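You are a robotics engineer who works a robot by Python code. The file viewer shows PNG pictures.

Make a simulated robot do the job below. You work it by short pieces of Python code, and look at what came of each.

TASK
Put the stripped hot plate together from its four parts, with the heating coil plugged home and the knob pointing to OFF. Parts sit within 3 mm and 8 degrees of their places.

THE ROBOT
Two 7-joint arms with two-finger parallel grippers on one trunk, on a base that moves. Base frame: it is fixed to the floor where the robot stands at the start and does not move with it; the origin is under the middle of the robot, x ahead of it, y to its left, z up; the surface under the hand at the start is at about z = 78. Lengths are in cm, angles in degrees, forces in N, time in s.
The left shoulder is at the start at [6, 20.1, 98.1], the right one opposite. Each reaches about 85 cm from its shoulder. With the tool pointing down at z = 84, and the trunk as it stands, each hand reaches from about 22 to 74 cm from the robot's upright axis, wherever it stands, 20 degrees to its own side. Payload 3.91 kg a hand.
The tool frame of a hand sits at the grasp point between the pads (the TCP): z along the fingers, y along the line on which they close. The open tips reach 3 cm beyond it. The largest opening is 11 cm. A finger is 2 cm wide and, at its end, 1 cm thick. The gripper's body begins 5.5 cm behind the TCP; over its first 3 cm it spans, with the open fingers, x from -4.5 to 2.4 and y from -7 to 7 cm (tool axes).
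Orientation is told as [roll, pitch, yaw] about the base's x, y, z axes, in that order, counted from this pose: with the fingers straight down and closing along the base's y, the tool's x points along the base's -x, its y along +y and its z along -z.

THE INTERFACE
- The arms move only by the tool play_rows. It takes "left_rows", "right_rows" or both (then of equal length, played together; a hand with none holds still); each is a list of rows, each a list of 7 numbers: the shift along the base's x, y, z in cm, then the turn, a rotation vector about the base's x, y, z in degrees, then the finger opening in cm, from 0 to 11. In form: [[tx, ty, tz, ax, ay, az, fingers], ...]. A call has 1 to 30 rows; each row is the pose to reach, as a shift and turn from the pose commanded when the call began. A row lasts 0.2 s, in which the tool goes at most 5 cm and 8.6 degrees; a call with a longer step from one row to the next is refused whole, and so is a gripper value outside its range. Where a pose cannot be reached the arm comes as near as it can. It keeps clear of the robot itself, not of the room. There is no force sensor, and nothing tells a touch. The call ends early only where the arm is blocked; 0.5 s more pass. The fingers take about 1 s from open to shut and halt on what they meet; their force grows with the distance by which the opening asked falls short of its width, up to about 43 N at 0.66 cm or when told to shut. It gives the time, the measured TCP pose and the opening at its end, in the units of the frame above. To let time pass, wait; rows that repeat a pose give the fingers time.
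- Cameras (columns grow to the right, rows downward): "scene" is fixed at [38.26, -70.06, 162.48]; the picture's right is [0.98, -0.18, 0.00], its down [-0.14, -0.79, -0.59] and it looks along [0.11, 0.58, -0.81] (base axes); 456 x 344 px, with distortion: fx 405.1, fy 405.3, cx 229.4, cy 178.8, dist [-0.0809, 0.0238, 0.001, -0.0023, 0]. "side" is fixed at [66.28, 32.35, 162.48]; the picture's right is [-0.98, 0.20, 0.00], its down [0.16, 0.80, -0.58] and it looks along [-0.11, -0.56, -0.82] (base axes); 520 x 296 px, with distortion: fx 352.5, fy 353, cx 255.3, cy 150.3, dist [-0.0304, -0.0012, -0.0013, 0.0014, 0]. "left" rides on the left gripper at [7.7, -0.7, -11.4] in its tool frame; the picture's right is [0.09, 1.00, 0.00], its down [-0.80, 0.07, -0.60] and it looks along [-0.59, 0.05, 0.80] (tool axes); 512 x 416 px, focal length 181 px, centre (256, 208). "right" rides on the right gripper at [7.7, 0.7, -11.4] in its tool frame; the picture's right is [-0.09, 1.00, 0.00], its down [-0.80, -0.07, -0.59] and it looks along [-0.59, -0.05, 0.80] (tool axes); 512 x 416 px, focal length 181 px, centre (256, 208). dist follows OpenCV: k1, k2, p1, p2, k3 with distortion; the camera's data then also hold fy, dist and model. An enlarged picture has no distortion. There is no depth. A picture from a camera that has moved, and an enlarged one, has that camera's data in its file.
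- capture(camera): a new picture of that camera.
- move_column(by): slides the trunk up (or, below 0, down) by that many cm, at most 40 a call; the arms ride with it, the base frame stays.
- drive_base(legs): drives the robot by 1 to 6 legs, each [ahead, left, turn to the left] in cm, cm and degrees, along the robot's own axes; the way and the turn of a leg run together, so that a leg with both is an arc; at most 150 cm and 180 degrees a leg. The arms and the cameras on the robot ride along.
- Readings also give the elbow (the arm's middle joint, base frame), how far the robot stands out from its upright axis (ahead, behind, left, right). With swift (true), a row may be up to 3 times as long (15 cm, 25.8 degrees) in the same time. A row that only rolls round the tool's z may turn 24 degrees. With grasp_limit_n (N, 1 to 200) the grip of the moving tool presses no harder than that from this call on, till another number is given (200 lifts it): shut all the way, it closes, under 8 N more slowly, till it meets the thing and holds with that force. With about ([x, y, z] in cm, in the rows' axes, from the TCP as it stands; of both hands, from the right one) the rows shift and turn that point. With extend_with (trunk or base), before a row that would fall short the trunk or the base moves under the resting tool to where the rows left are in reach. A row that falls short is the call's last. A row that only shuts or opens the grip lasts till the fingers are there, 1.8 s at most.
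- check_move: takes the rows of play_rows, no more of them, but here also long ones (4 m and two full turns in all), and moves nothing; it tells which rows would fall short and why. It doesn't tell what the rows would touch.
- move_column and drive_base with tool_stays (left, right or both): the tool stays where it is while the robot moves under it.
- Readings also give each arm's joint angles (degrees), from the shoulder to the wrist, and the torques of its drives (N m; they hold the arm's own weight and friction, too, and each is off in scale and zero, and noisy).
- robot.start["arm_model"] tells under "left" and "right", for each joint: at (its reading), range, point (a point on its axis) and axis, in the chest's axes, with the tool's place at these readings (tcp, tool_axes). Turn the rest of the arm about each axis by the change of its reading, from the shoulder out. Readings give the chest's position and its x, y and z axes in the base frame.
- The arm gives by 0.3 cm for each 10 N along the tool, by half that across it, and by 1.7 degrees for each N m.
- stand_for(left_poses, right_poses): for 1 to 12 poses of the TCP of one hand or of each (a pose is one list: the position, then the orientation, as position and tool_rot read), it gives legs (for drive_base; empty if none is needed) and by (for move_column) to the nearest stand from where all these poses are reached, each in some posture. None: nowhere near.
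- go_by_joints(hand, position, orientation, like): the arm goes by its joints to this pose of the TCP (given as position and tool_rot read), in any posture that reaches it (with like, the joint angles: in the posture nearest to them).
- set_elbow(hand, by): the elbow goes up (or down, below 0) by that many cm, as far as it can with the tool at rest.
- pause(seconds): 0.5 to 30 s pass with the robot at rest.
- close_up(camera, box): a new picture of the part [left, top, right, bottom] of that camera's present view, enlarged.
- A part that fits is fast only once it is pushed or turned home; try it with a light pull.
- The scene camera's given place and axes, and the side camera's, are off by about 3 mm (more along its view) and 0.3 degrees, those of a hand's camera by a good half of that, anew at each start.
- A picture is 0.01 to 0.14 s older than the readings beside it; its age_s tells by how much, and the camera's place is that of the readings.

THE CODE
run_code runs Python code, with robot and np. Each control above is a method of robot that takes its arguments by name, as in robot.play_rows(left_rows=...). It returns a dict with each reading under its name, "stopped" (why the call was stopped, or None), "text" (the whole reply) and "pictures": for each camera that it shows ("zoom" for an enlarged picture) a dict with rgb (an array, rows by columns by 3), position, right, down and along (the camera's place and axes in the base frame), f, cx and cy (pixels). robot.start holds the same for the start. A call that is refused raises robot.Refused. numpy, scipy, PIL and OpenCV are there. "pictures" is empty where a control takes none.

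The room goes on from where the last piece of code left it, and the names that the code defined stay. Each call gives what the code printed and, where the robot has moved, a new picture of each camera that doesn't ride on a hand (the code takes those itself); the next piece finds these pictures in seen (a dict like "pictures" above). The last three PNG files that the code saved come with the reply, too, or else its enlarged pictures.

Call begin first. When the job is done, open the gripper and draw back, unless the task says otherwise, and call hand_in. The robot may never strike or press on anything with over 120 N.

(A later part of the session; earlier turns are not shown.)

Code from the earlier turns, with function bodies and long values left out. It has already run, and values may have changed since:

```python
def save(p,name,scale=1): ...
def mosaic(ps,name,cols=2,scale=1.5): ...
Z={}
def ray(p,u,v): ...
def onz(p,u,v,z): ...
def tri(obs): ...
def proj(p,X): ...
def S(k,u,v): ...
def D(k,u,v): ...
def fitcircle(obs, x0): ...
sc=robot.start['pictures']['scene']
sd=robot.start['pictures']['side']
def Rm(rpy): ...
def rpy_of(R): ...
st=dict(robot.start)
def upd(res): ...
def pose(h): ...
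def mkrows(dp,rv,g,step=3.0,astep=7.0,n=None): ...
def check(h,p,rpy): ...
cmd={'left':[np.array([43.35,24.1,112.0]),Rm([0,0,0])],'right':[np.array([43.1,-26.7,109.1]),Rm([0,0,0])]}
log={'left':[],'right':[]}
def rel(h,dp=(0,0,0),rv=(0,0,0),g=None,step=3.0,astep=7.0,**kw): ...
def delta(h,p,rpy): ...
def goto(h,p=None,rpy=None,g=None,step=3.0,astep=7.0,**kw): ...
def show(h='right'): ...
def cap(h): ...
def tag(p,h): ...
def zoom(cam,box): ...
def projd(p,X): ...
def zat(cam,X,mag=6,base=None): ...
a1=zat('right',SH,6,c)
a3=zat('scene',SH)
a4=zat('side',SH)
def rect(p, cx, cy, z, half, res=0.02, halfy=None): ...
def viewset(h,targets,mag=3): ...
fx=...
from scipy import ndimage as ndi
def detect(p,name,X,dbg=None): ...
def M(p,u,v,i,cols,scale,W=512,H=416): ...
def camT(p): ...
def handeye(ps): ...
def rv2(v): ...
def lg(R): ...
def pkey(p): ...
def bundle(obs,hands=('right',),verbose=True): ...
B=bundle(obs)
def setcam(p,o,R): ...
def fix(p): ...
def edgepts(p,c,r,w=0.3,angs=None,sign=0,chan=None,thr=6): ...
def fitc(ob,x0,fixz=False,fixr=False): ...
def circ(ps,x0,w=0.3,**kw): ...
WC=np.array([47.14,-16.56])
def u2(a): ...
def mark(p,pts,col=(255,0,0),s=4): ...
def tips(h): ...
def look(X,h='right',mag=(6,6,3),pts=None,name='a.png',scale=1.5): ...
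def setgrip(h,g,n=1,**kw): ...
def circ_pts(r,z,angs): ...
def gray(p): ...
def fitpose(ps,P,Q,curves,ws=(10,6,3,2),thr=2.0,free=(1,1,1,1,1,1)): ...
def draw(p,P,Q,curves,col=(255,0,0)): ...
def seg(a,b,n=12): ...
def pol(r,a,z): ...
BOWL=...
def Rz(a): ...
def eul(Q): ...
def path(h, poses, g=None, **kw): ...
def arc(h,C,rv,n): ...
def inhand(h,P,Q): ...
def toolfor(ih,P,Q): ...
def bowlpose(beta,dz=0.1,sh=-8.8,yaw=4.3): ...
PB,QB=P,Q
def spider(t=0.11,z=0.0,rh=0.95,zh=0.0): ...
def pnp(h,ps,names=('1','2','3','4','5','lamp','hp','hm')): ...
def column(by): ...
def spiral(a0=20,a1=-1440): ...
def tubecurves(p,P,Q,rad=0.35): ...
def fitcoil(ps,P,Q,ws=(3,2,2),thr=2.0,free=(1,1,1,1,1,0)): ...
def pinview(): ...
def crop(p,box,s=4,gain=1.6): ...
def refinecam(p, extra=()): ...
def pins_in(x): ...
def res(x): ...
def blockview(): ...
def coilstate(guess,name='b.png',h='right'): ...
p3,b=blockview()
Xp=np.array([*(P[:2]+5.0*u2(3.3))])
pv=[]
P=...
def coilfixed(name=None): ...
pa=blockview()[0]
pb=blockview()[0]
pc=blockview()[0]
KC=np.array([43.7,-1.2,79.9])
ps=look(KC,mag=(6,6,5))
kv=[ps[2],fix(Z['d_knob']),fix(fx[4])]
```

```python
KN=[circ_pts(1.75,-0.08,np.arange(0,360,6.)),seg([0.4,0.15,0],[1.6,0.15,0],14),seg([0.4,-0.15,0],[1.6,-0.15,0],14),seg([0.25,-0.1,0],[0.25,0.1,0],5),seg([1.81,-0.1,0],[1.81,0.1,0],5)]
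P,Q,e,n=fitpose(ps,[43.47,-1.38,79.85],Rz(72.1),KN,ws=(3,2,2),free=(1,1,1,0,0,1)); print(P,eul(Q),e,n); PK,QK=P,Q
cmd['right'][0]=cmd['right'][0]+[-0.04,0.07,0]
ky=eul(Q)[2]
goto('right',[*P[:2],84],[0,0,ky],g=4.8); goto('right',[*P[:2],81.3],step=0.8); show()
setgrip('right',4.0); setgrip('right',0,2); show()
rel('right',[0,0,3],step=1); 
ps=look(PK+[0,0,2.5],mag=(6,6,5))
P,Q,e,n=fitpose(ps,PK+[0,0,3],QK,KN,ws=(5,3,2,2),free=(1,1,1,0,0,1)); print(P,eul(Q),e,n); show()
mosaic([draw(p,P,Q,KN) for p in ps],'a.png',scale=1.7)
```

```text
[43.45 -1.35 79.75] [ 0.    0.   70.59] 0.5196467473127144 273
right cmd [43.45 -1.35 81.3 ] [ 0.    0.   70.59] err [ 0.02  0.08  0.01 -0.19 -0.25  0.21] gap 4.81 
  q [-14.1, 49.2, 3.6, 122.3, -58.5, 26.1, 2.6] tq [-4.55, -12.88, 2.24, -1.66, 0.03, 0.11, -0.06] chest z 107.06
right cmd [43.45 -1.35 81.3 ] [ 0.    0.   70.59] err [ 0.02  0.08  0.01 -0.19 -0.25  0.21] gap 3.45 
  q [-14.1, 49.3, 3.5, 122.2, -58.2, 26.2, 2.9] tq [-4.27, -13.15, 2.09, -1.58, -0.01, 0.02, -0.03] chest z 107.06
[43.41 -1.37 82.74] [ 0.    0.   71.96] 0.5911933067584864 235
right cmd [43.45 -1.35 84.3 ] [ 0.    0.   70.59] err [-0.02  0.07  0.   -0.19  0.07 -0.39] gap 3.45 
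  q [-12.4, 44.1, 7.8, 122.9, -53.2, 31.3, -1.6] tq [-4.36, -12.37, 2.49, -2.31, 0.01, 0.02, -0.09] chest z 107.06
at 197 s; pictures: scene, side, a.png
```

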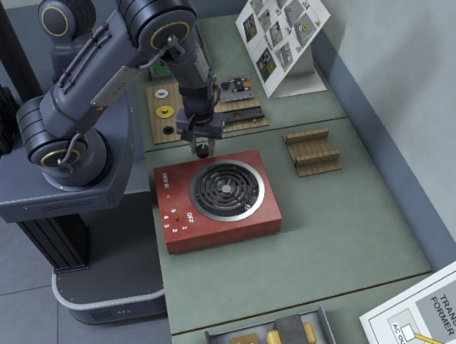

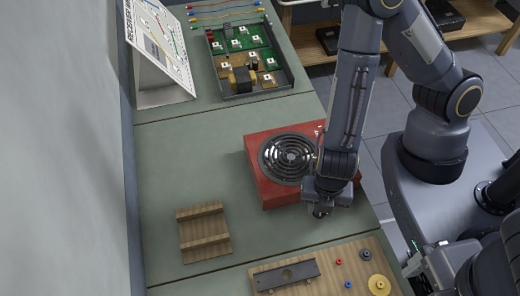

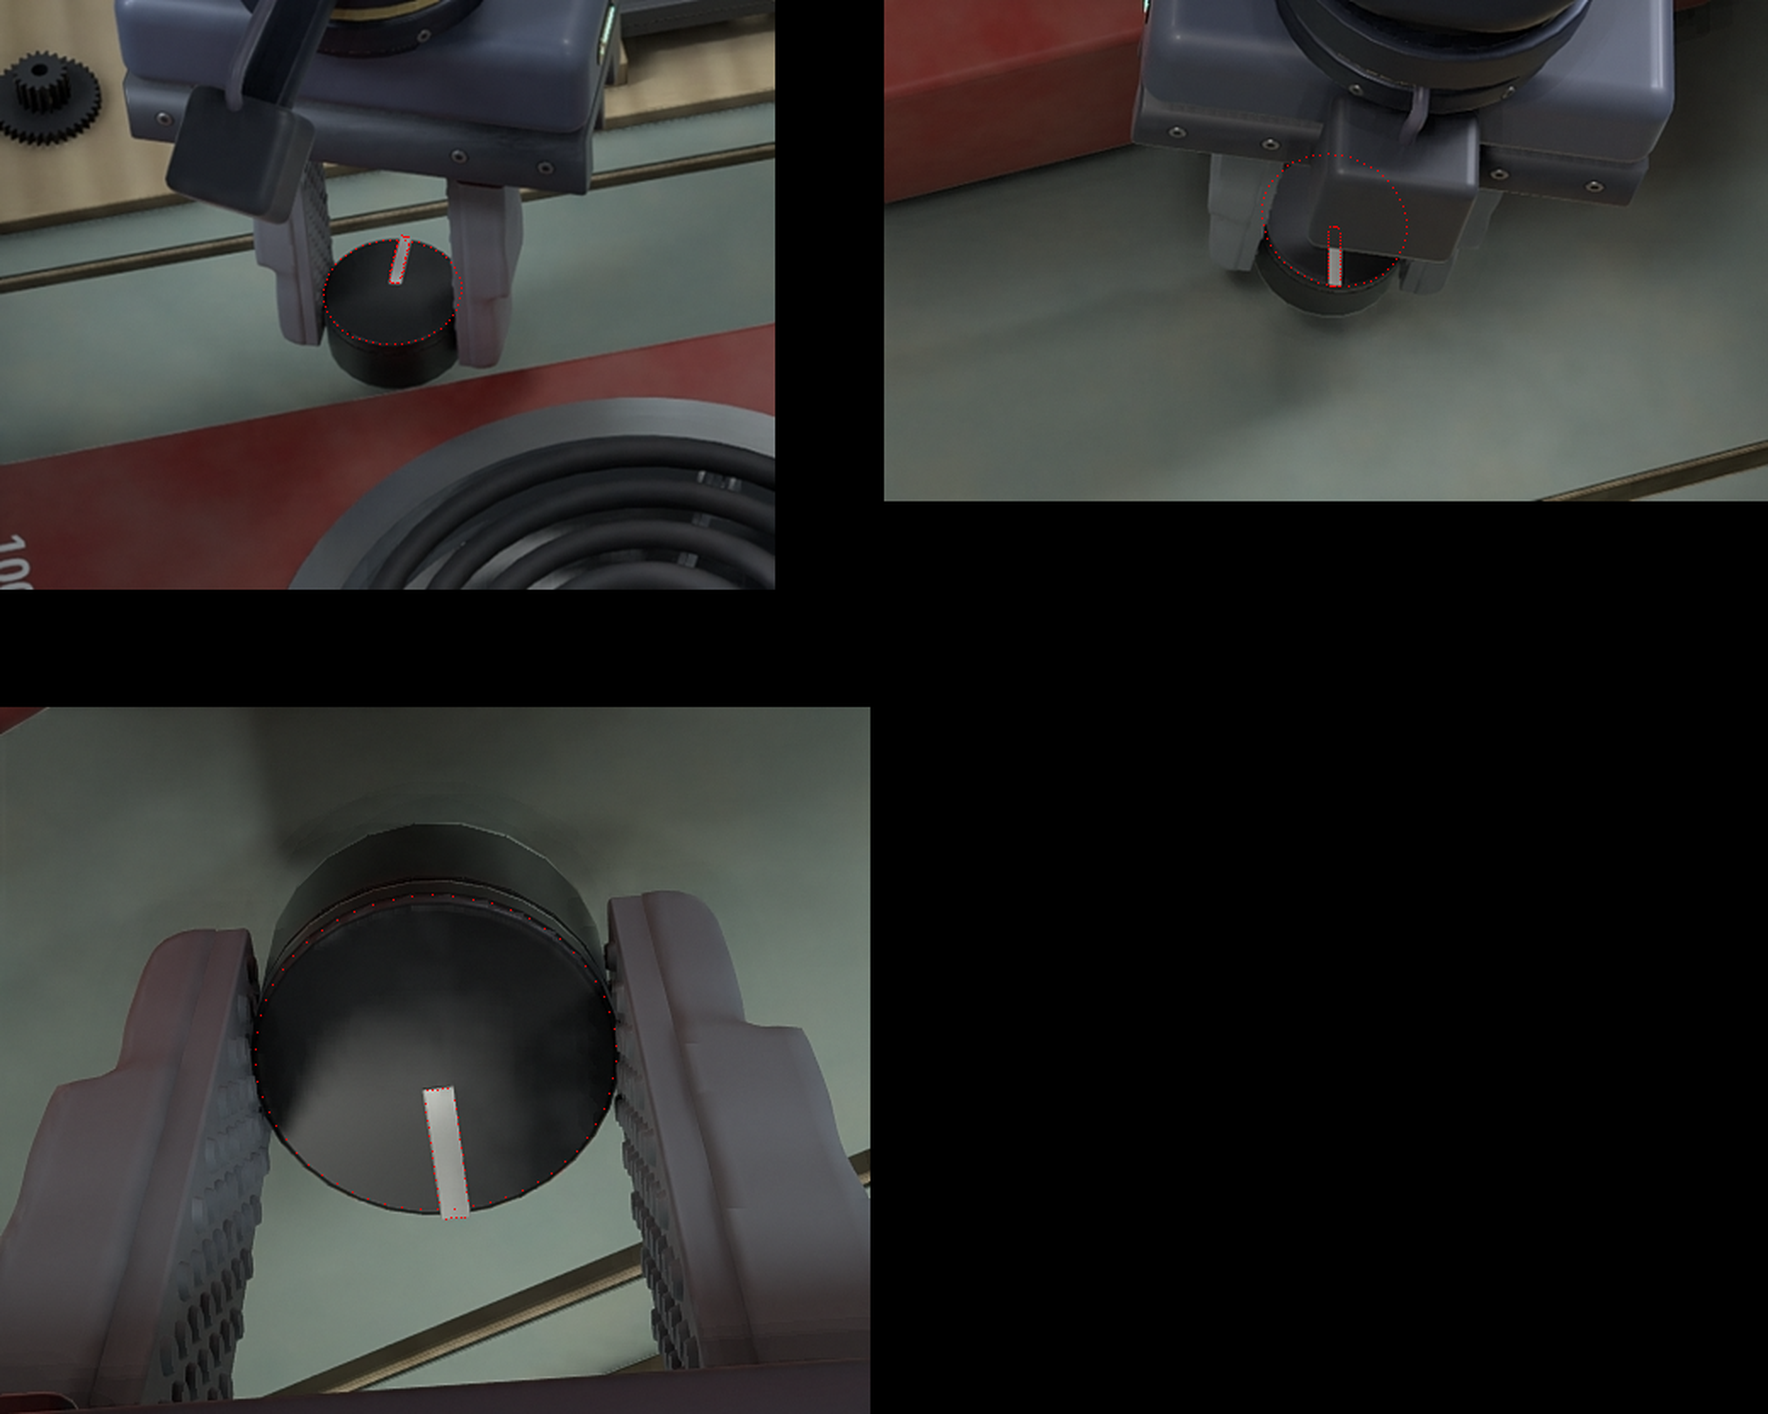

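```python
ihK=inhand('right',P,Q); SH=np.array([35.01,-22.78,86.26])
rel('right',[0,0,8.5],step=2.5)
Pk=np.array([*SH[:2],88.7]); Qk=Rz(3.3)
Pt,Qt=toolfor(ihK,Pk,Qk); print(Pt,rpy_of(Qt)); check('right',Pt,Qt)
goto('right',[Pt[0],Pt[1],92.8],Qt,step=2.5); goto('right',Pt,step=1); show()
ps=look(Pk-[0,0,1.5],mag=(6,6,3.2))
print(pnp('right',[zat('right',[34,-22,85],2.5)]))
P,Q,e,n=fitpose(ps,Pk,Qk,KN,ws=(4,3,2,2),free=(1,1,1,0,0,1)); print(P,eul(Q),e,n)
print(fitpose(ps[:2],Pk,Qk,KN,ws=(4,3,2,2),free=(1,1,1,0,0,1))[0])
mosaic([mark(dict(p,rgb=draw(p,P,Q,KN)),[SH],(0,255,0)) for p in ps],'a.png',scale=1.7)
```

```text
[ 35.04 -22.8   90.26] [0.   0.   1.93]
every row is in reach
right cmd [ 35.04 -22.8   90.26] [0.   0.   1.93] err [-0.01  0.09  0.01 -0.2  -0.11 -0.13] gap 3.45 
  q [14.2, 9.1, -7.8, 138.6, -37.3, 29.7, 8.6] tq [-2.26, -7.61, 1.07, -2.4, -0.1, 0.01, 0.01] chest z 107.03
(array([ 0.01, -0.05,  0.05,  0.07,  0.01, -0.13]), 5, np.float64(0.3338165677030068))
[ 34.96 -22.78  88.87] [0.   0.   3.62] 0.5646505546670395 190
[ 34.96 -22.88  88.71]
at 202 s; pictures: scene, side, a.png
```

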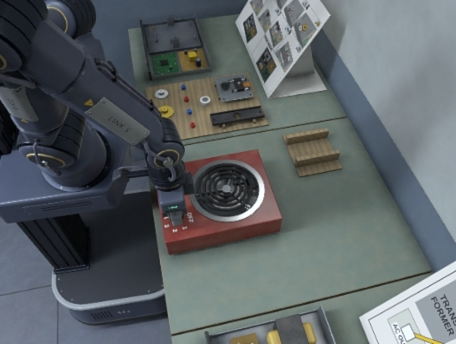

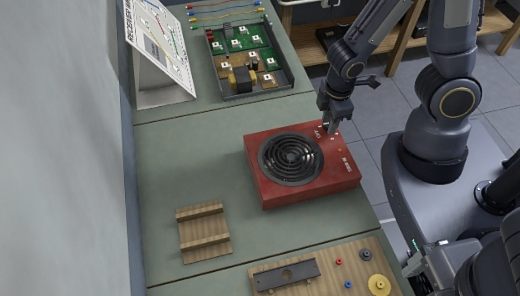

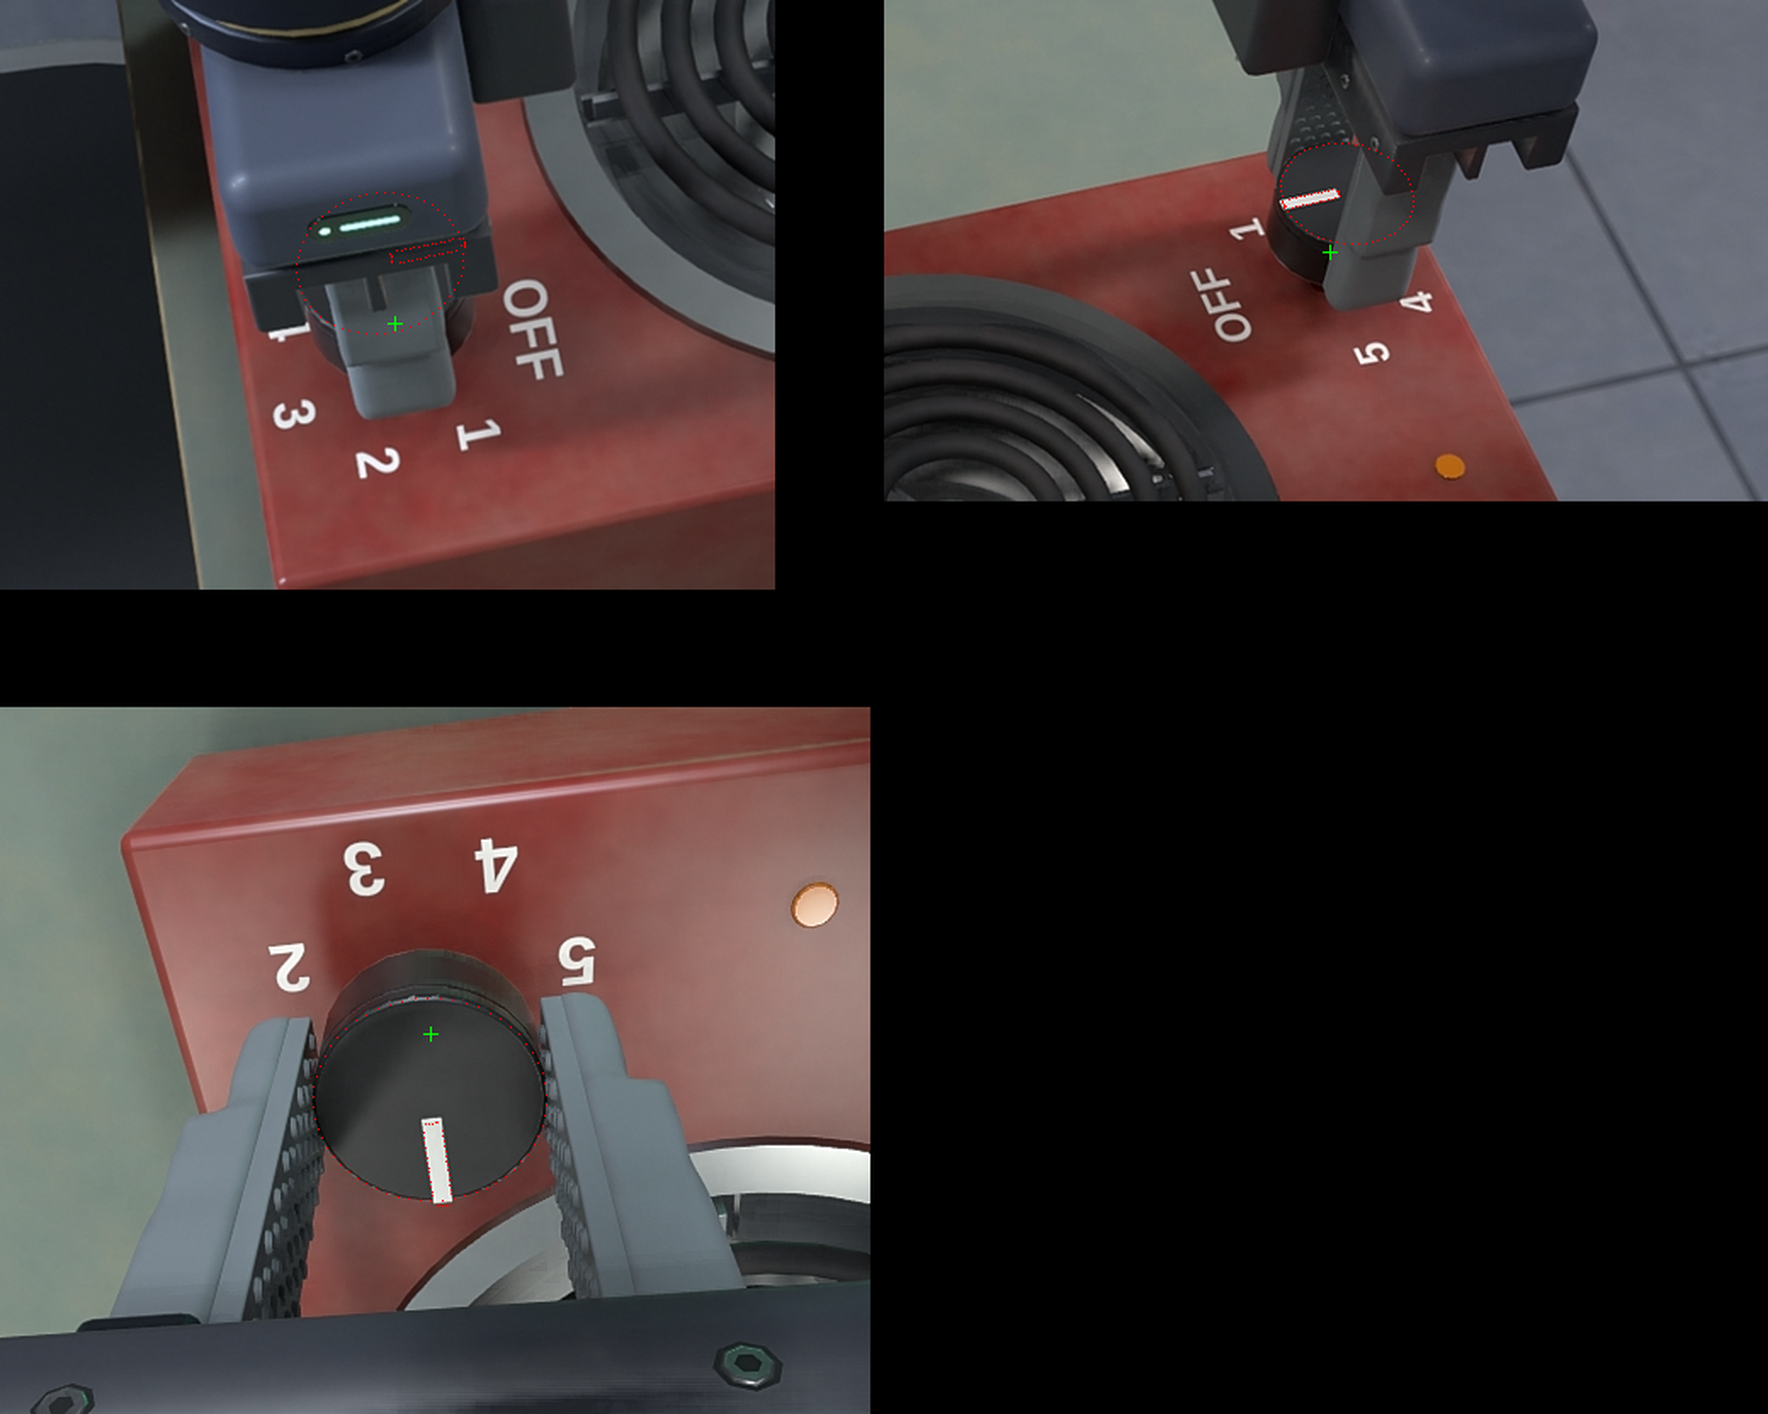

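```python
rel('right',[0.03,0.04,-0.4]); show()
for dz in (-0.5,-0.5,-0.35):
    rel('right',[0,0,dz],step=0.17); show()
    if log['right'][-1][2]>0.35: break
ps=look([*SH[:2],86],mag=(6,6,3.2))
Pk=cmd['right'][0]+cmd['right'][1]@ihK[0]
P,Q,e,n=fitpose(ps,Pk,Qk,KN,ws=(4,3,2,2),free=(1,1,1,0,0,1)); print(Pk,P,eul(Q),e,n)
```

```text
right cmd [ 35.07 -22.76  89.86] [0.   0.   1.93] err [ 0.21  0.01  0.03 -0.19 -0.21 -0.13] gap 3.45 
  q [14.2, 10.0, -8.2, 138.6, -38.0, 28.7, 9.3] tq [-1.81, -6.59, 0.91, -2.34, -0.08, -0.1, 0.0] chest z 107.03
right cmd [ 35.07 -22.76  89.36] [0.   0.   1.93] err [-0.07  0.02  0.   -0.19 -0.21 -0.03] gap 3.45 
  q [14.2, 11.3, -8.7, 138.8, -39.3, 27.3, 10.3] tq [-1.88, -7.49, 0.85, -2.36, -0.1, -0.05, 0.01] chest z 107.03
right cmd [ 35.07 -22.76  88.86] [0.   0.   1.93] err [-0.11 -0.02 -0.04 -0.2  -0.11 -0.13] gap 3.45 
  q [14.1, 12.3, -9.2, 139.0, -40.3, 26.2, 11.3] tq [-2.13, -7.93, 0.95, -2.06, -0.08, -0.07, 0.01] chest z 107.03
right cmd [ 35.07 -22.76  88.51] [0.   0.   1.93] err [-0.09  0.02  0.04 -0.19 -0.21 -0.03] gap 3.45 
  q [14.0, 13.1, -9.6, 139.0, -41.2, 25.3, 12.0] tq [-2.07, -7.46, 0.71, -2.04, -0.1, -0.15, 0.03] chest z 107.03
[ 35.04 -22.74  86.95] [ 34.99 -22.75  87.1 ] [0.   0.   3.39] 0.5996491026291049 215
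at 205 s; pictures: scene, side, a.png
```

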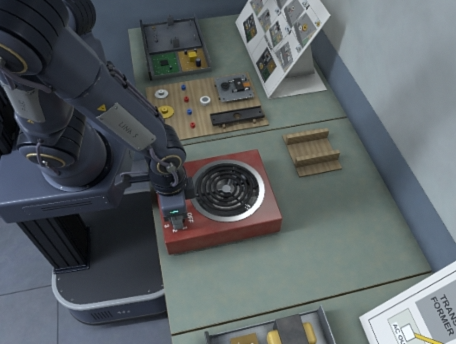

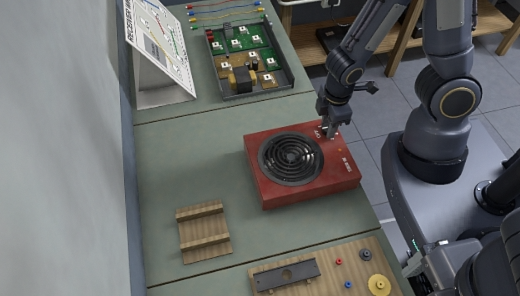

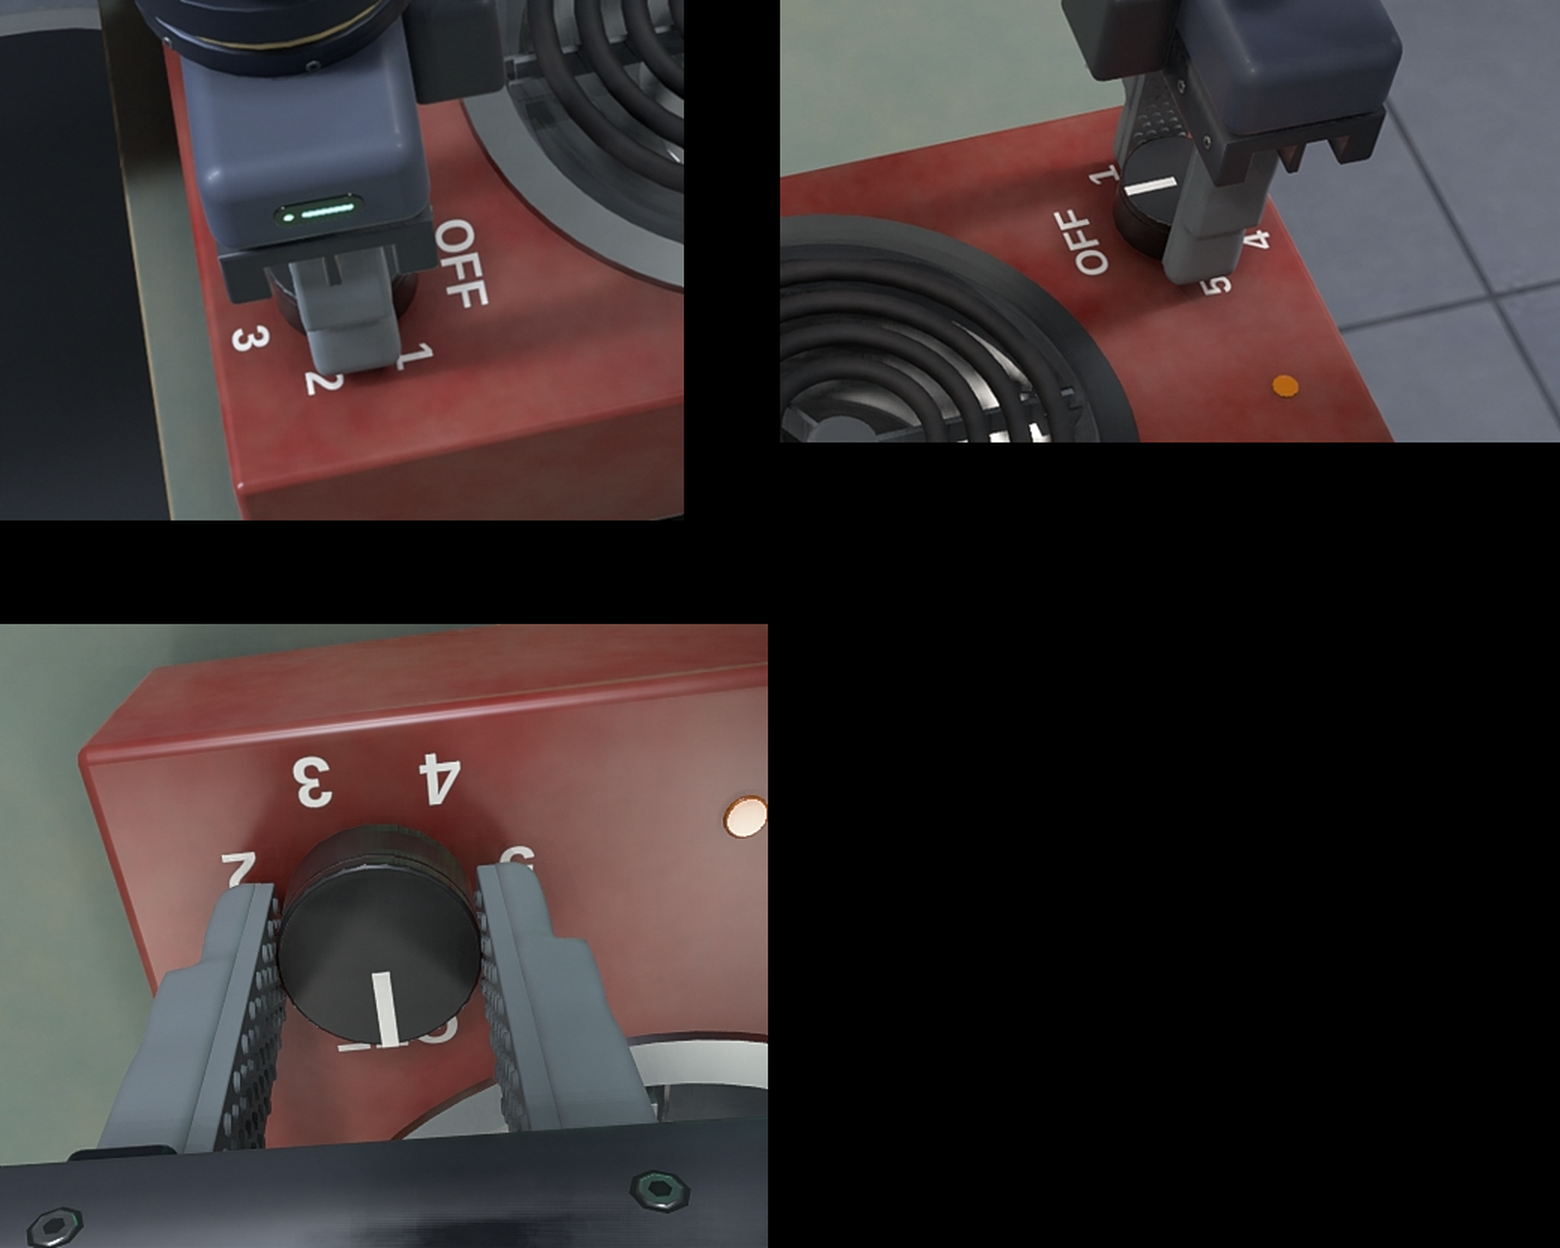

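```python
def knobmark():
    p=fix(zat('side',[*SH[:2],86.5],6)); 
    im,xs,ys=rect(p,SH[0]+1,SH[1],86.8,1.0,0.01,0.8); g=im.min(2).astype(float); m=g>(g.max()+np.median(g))/2
    lab,n=ndi.label(m); i=1+np.argmax([ (lab==k).sum() for k in range(1,n+1)]); r_,c_=ndi.center_of_mass(lab==i)
    return np.array([xs[0]+c_*0.01,ys[0]-r_*0.01]).round(3)
print(knobmark())
for dz in (-0.3,-0.3,-0.3):
    rel('right',[0,0,dz],step=0.15); show(); print(knobmark())
    if st['stopped']: break
```

```text
[ 35.94 -22.91]
right cmd [ 35.07 -22.76  88.21] [0.   0.   1.93] err [ 0.04  0.12  0.11 -0.1  -0.   -0.13] gap 3.45 
  q [14.1, 13.8, -9.8, 139.0, -41.4, 24.8, 12.2] tq [-1.98, -7.0, 1.68, -1.26, 0.11, -0.12, -0.02] chest z 107.05
[ 36.01 -22.72]
right cmd [ 35.07 -22.76  87.91] [0.   0.   1.93] err [ 0.03  0.13  0.43 -0.1  -0.   -0.13] gap 3.45 
  q [14.1, 13.8, -9.7, 138.9, -41.3, 24.9, 12.2] tq [-1.74, -3.75, 0.94, -1.16, -0.06, -0.76, -0.02] chest z 107.08
[ 35.99 -22.75]
right cmd [ 35.07 -22.76  87.61] [0.   0.   1.93] err [ 0.03  0.13  0.72 -0.2  -0.11 -0.23] gap 3.45 
  q [14.2, 13.9, -9.8, 138.9, -41.5, 24.7, 12.3] tq [-0.69, -2.84, 0.07, -0.35, -0.09, -0.56, -0.07] chest z 106.98
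[ 35.99 -22.75]
at 208 s; pictures: scene, side, 432_zoom.png, 434_zoom.png, 436_zoom.png
```

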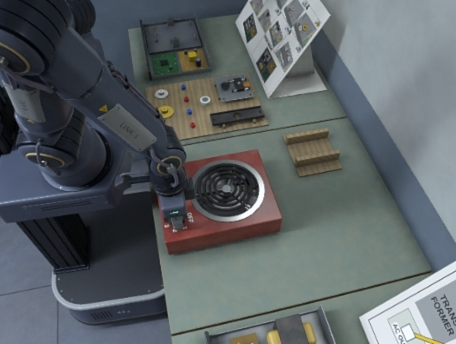

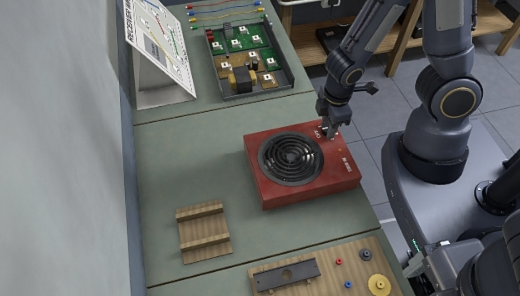

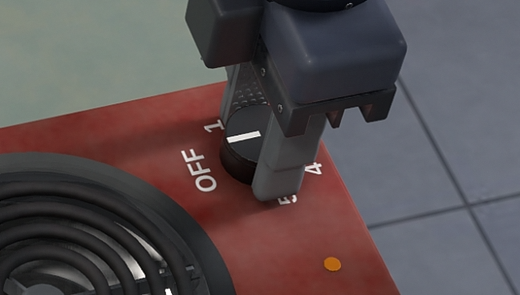

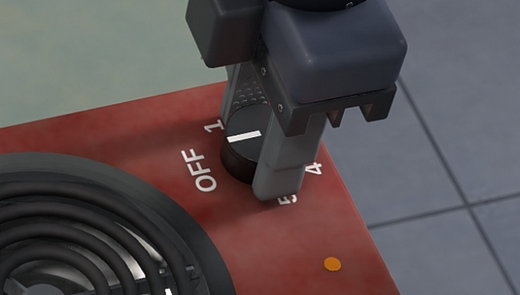

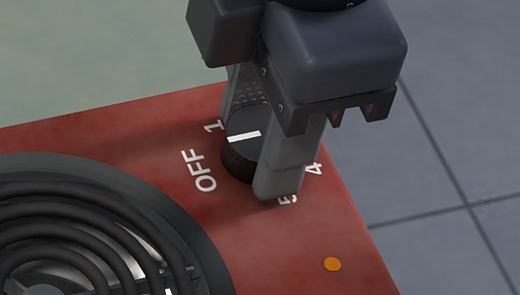

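```python
rel('right',[0,0,0.7],step=0.25); show(); print(knobmark())
rel('right',[0,0,0.22]); show(); print(knobmark())
rel('right',[0,0,-0.25]); setgrip('right',5.2,2); rel('right',[0,0,5],step=1.5); print(knobmark())
goto('right',[44,-21,97],[0,0,0],g=11)
c=cap('right'); top=[fix(zat('right',[*SH[:2],86],4,c)),fix(zat('right',[*WC,85.5],2.4,c))]
goto('right',[44,-21,108]); goto('right',[38,-42,114]); show()
fs=[fix(zat('scene',[*SH[:2],86],6)),fix(zat('side',[*SH[:2],86],6)),fix(zat('scene',[*WC,85.5],4.6)),fix(zat('side',[*WC,85.5],5))]
P,Q,e,n=fitpose([top[0]]+fs[:2],[*SH[:2],86.85],Rz(3.3),KN,ws=(4,3,2,2),free=(1,1,1,0,0,1)); print('knob',P,eul(Q),e,n)
P,Q,e,n=fitcoil([top[1]]+fs[2:],[*WC,85.7],Rz(3.3)); print('coil',P,eul(Q),e,n)
P,Q,e,n=fitpose([top[1]]+fs[2:],PB,QB,BOWL[:2],ws=(3,2),free=(1,1,1,1,1,0)); print('bowl',P,eul(Q),e,n)
print('hub',circ([top[1]]+fs[2:],[47.2,-16.5,85.25,1.04],w=0.15,fixr=True))
for nme in ('lamp',): print(nme,B['X'][nme],tri([(p,*detect(p,nme,B['X'][nme])[0]) for p in fs[:2]]))
mosaic(top+fs,'a.png',cols=3,scale=1.25)
```

```text
right cmd [ 35.07 -22.76  88.31] [0.   0.   1.93] err [ 0.03  0.13  0.03 -0.2  -0.01 -0.23] gap 3.45 
  q [14.0, 13.6, -9.8, 139.0, -41.4, 25.0, 12.3] tq [-2.24, -8.33, 1.3, -2.63, 0.0, -0.41, -0.1] chest z 107.04
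[ 35.99 -22.75]
right cmd [ 35.07 -22.76  88.53] [0.   0.   1.93] err [ 0.03  0.13 -0.19 -0.2  -0.01 -0.03] gap 3.45 
  q [14.0, 13.6, -9.8, 139.0, -41.3, 25.0, 12.2] tq [-2.41, -10.19, 2.05, -3.65, -0.09, -0.34, -0.14] chest z 107.05
[ 35.99 -22.75]
[ 35.99 -22.75]
right cmd [ 38. -42. 114.] [0. 0. 0.] err [ 0.07 -0.07  0.14 -0.1  -0.2  -0.4 ] gap 10.97 
  q [18.9, -2.7, -17.6, 88.5, -17.0, 81.8, -35.7] tq [-1.81, -8.29, 2.06, -5.92, -0.11, -0.09, -0.02] chest z 107.07
knob [ 35.04 -22.74  86.92] [0.   0.   3.82] 0.264076775767507 204
coil [ 47.15 -16.55  85.73] [0.14 0.14 3.3 ] 0.49379544425485505 1951
bowl [ 47.21 -16.49  85.1 ] [0.14 0.07 4.48] 0.23892808145683533 621
hub (array([ 47.12, -16.49,  85.24,   1.04]), np.float64(0.023), 254)
Traceback (most recent call last):
  File "code51", line 13, in <module>
    for nme in ('lamp',): print(nme,B['X'][nme],tri([(p,*detect(p,nme,B['X'][nme])[0]) for p in fs[:2]]))
                                                         ~~~~~~~~~~~~~~~~~~~~~~~~~^^^
TypeError: 'NoneType' object is not subscriptable
at 216 s; pictures: scene, side, 453_zoom.png, 454_zoom.png, 455_zoom.png
```

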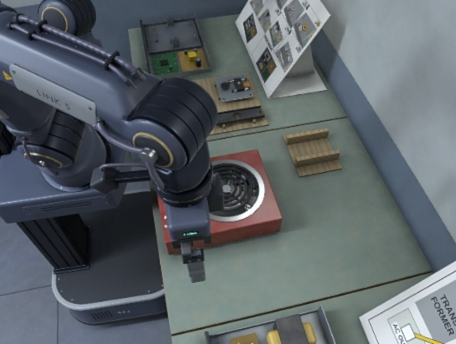

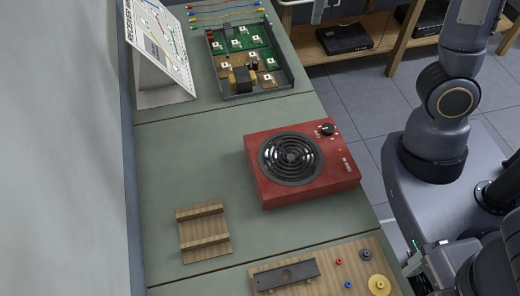

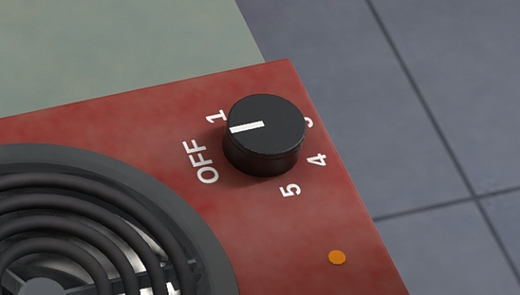

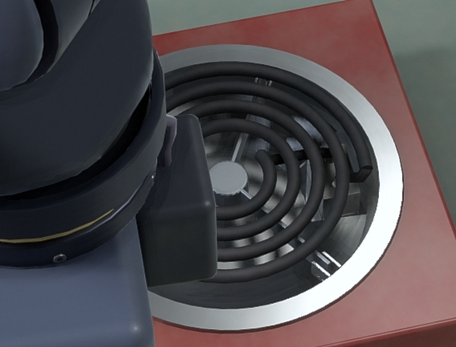

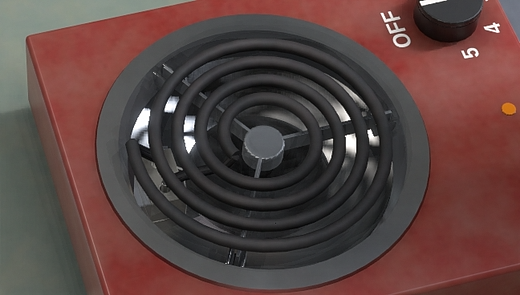

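```python
goto('right',[32,-56,112]); show()
upd(robot.pause(seconds=2))
fs=[fix(zat('scene',[35,-21,85],6)),fix(zat('side',[35,-21,85],6)),fix(zat('scene',[*WC,85.5],4.6)),fix(zat('side',[*WC,85.5],5))]
d=[detect(p,'lamp',B['X']['lamp']) for p in fs[:2]]
print('lamp',B['X']['lamp'],[onz(p,*q[0],84.96) for p,q in zip(fs,d) if q is not None])
mosaic(top+fs,'a.png',cols=3,scale=1.25)
now=robot.capture(camera='side')['pictures']['side']; now2=robot.capture(camera='scene')['pictures']['scene']
mosaic([sd,now,sc,now2],'b.png',scale=1.6)
save(rect(top[0],*SH[:2],86.9,4.5,0.015)[0],'c.png')
```

```text
right cmd [ 32. -56. 112.] [0. 0. 0.] err [ 0.06 -0.03  0.06 -0.2  -0.2  -0.4 ] gap 10.97 
  q [36.6, 10.8, -31.0, 70.1, -2.3, 81.8, -66.0] tq [-1.93, -13.11, 0.21, -6.4, -0.1, -0.04, 0.01] chest z 106.97
lamp [ 33.62 -16.15  84.96] [array([ 33.62, -16.15,  84.96]), array([ 33.6 , -16.17,  84.96])]
at 221 s; pictures: scene, side, a.png, b.png, c.png
```

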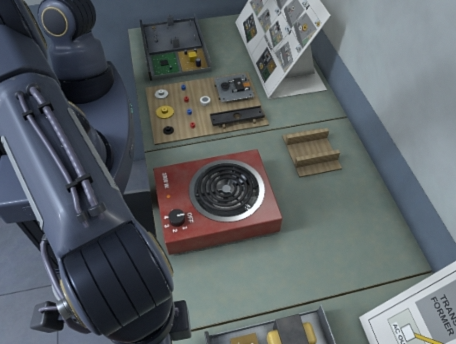

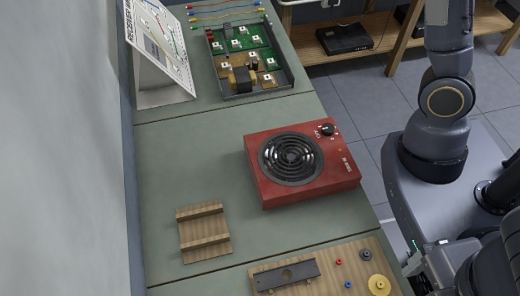

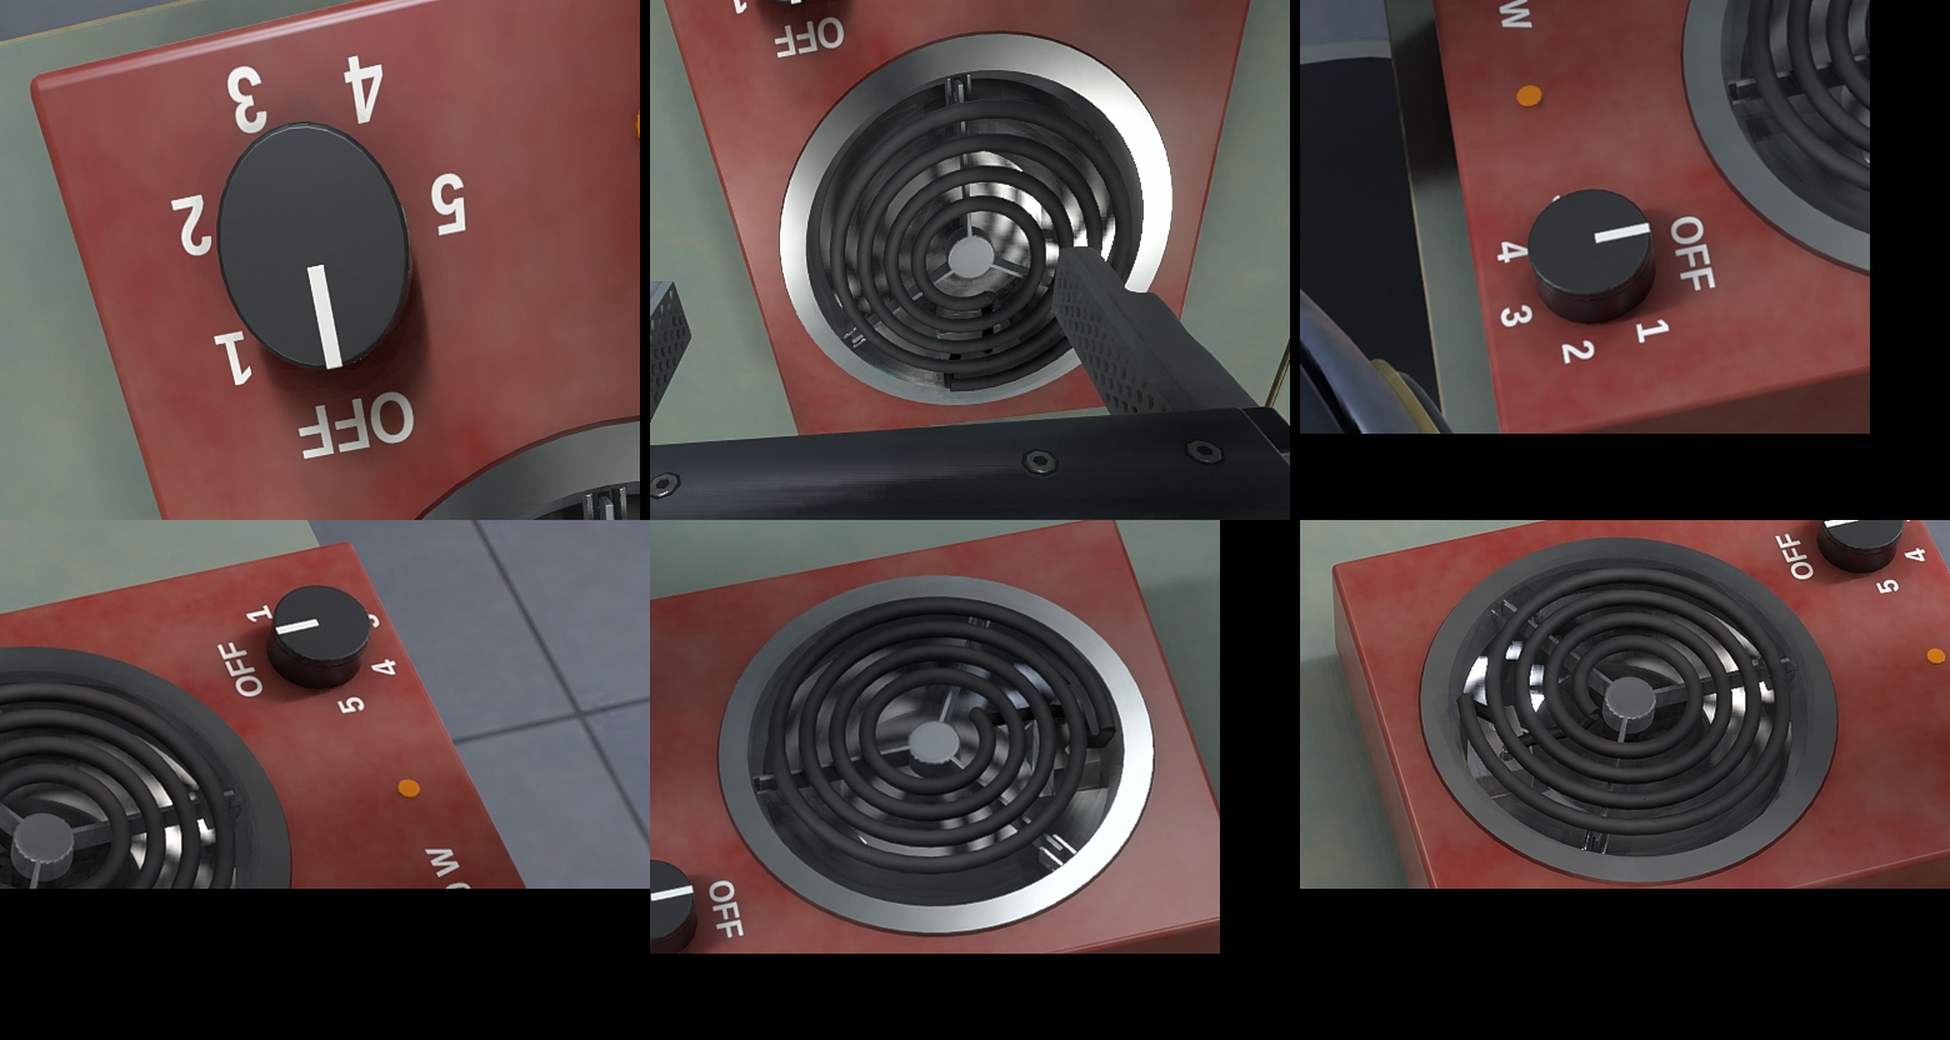

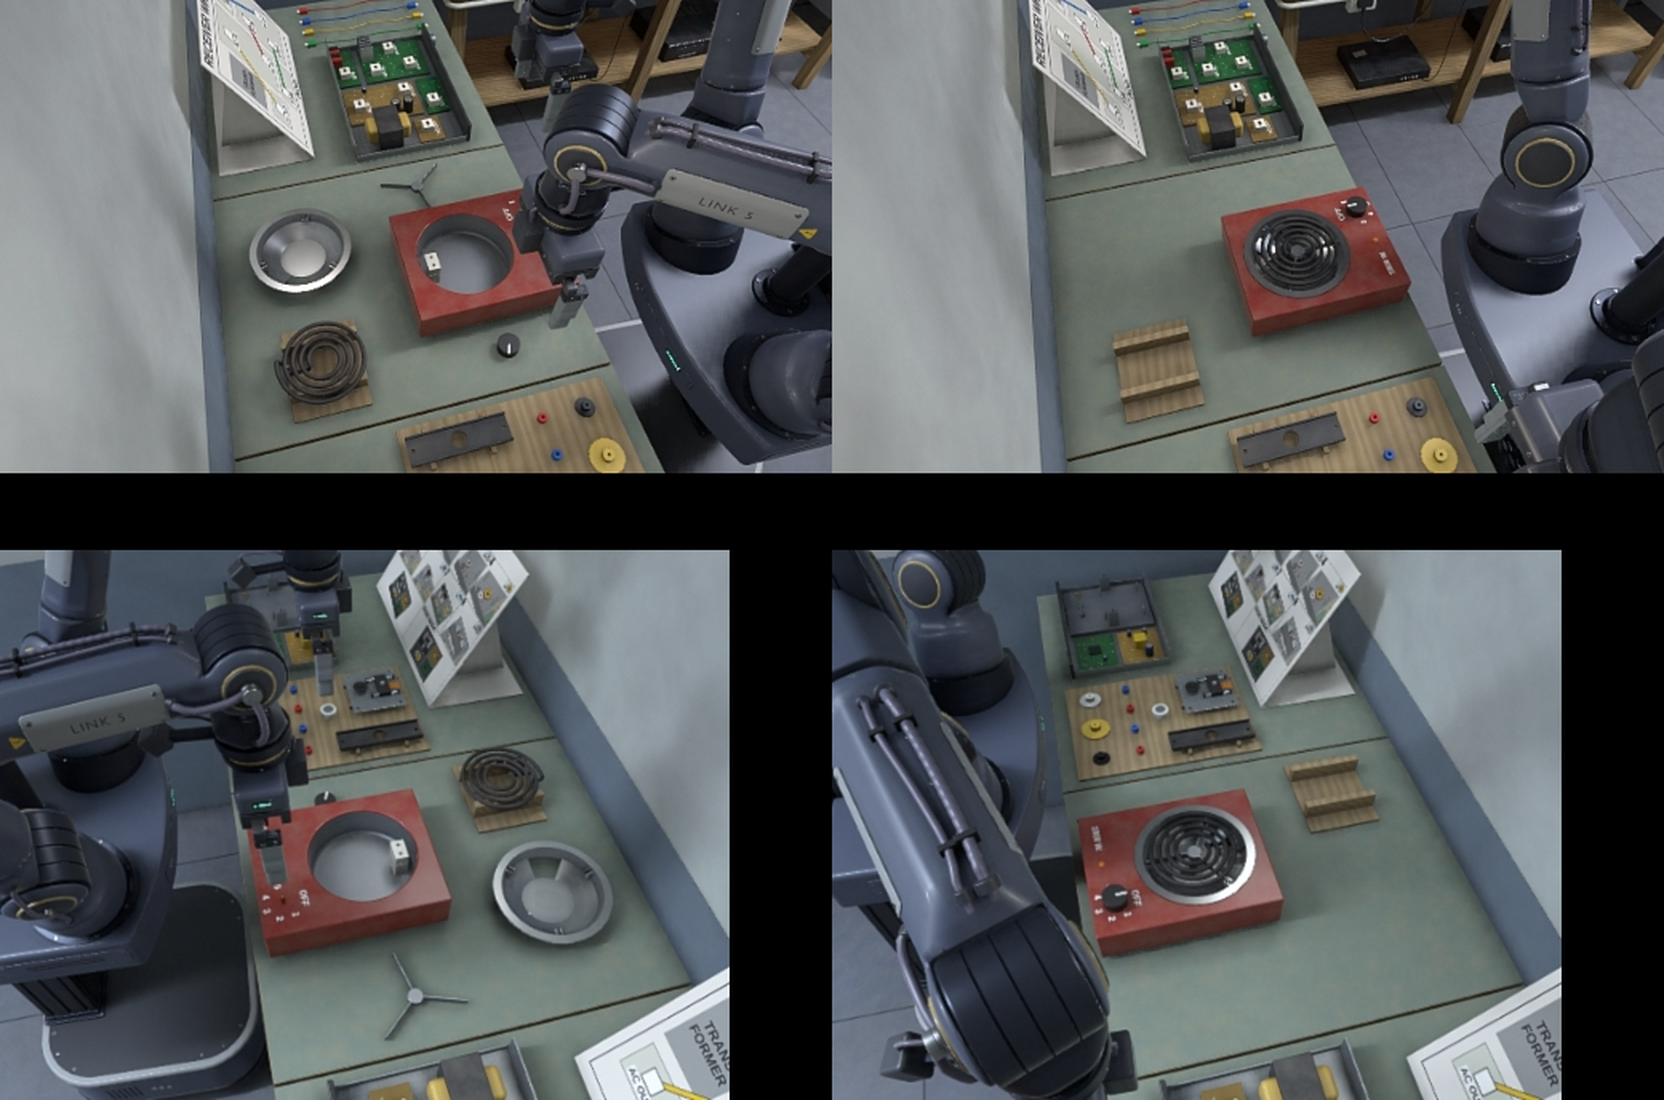

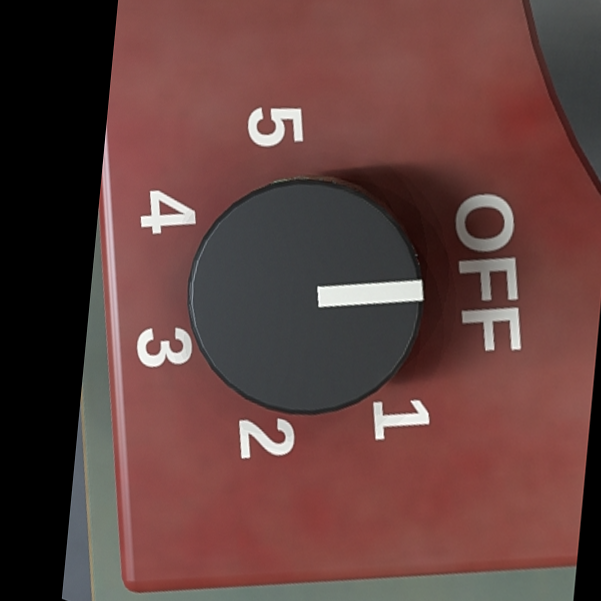

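Request:
hand_in()

```text
Handed in.
```

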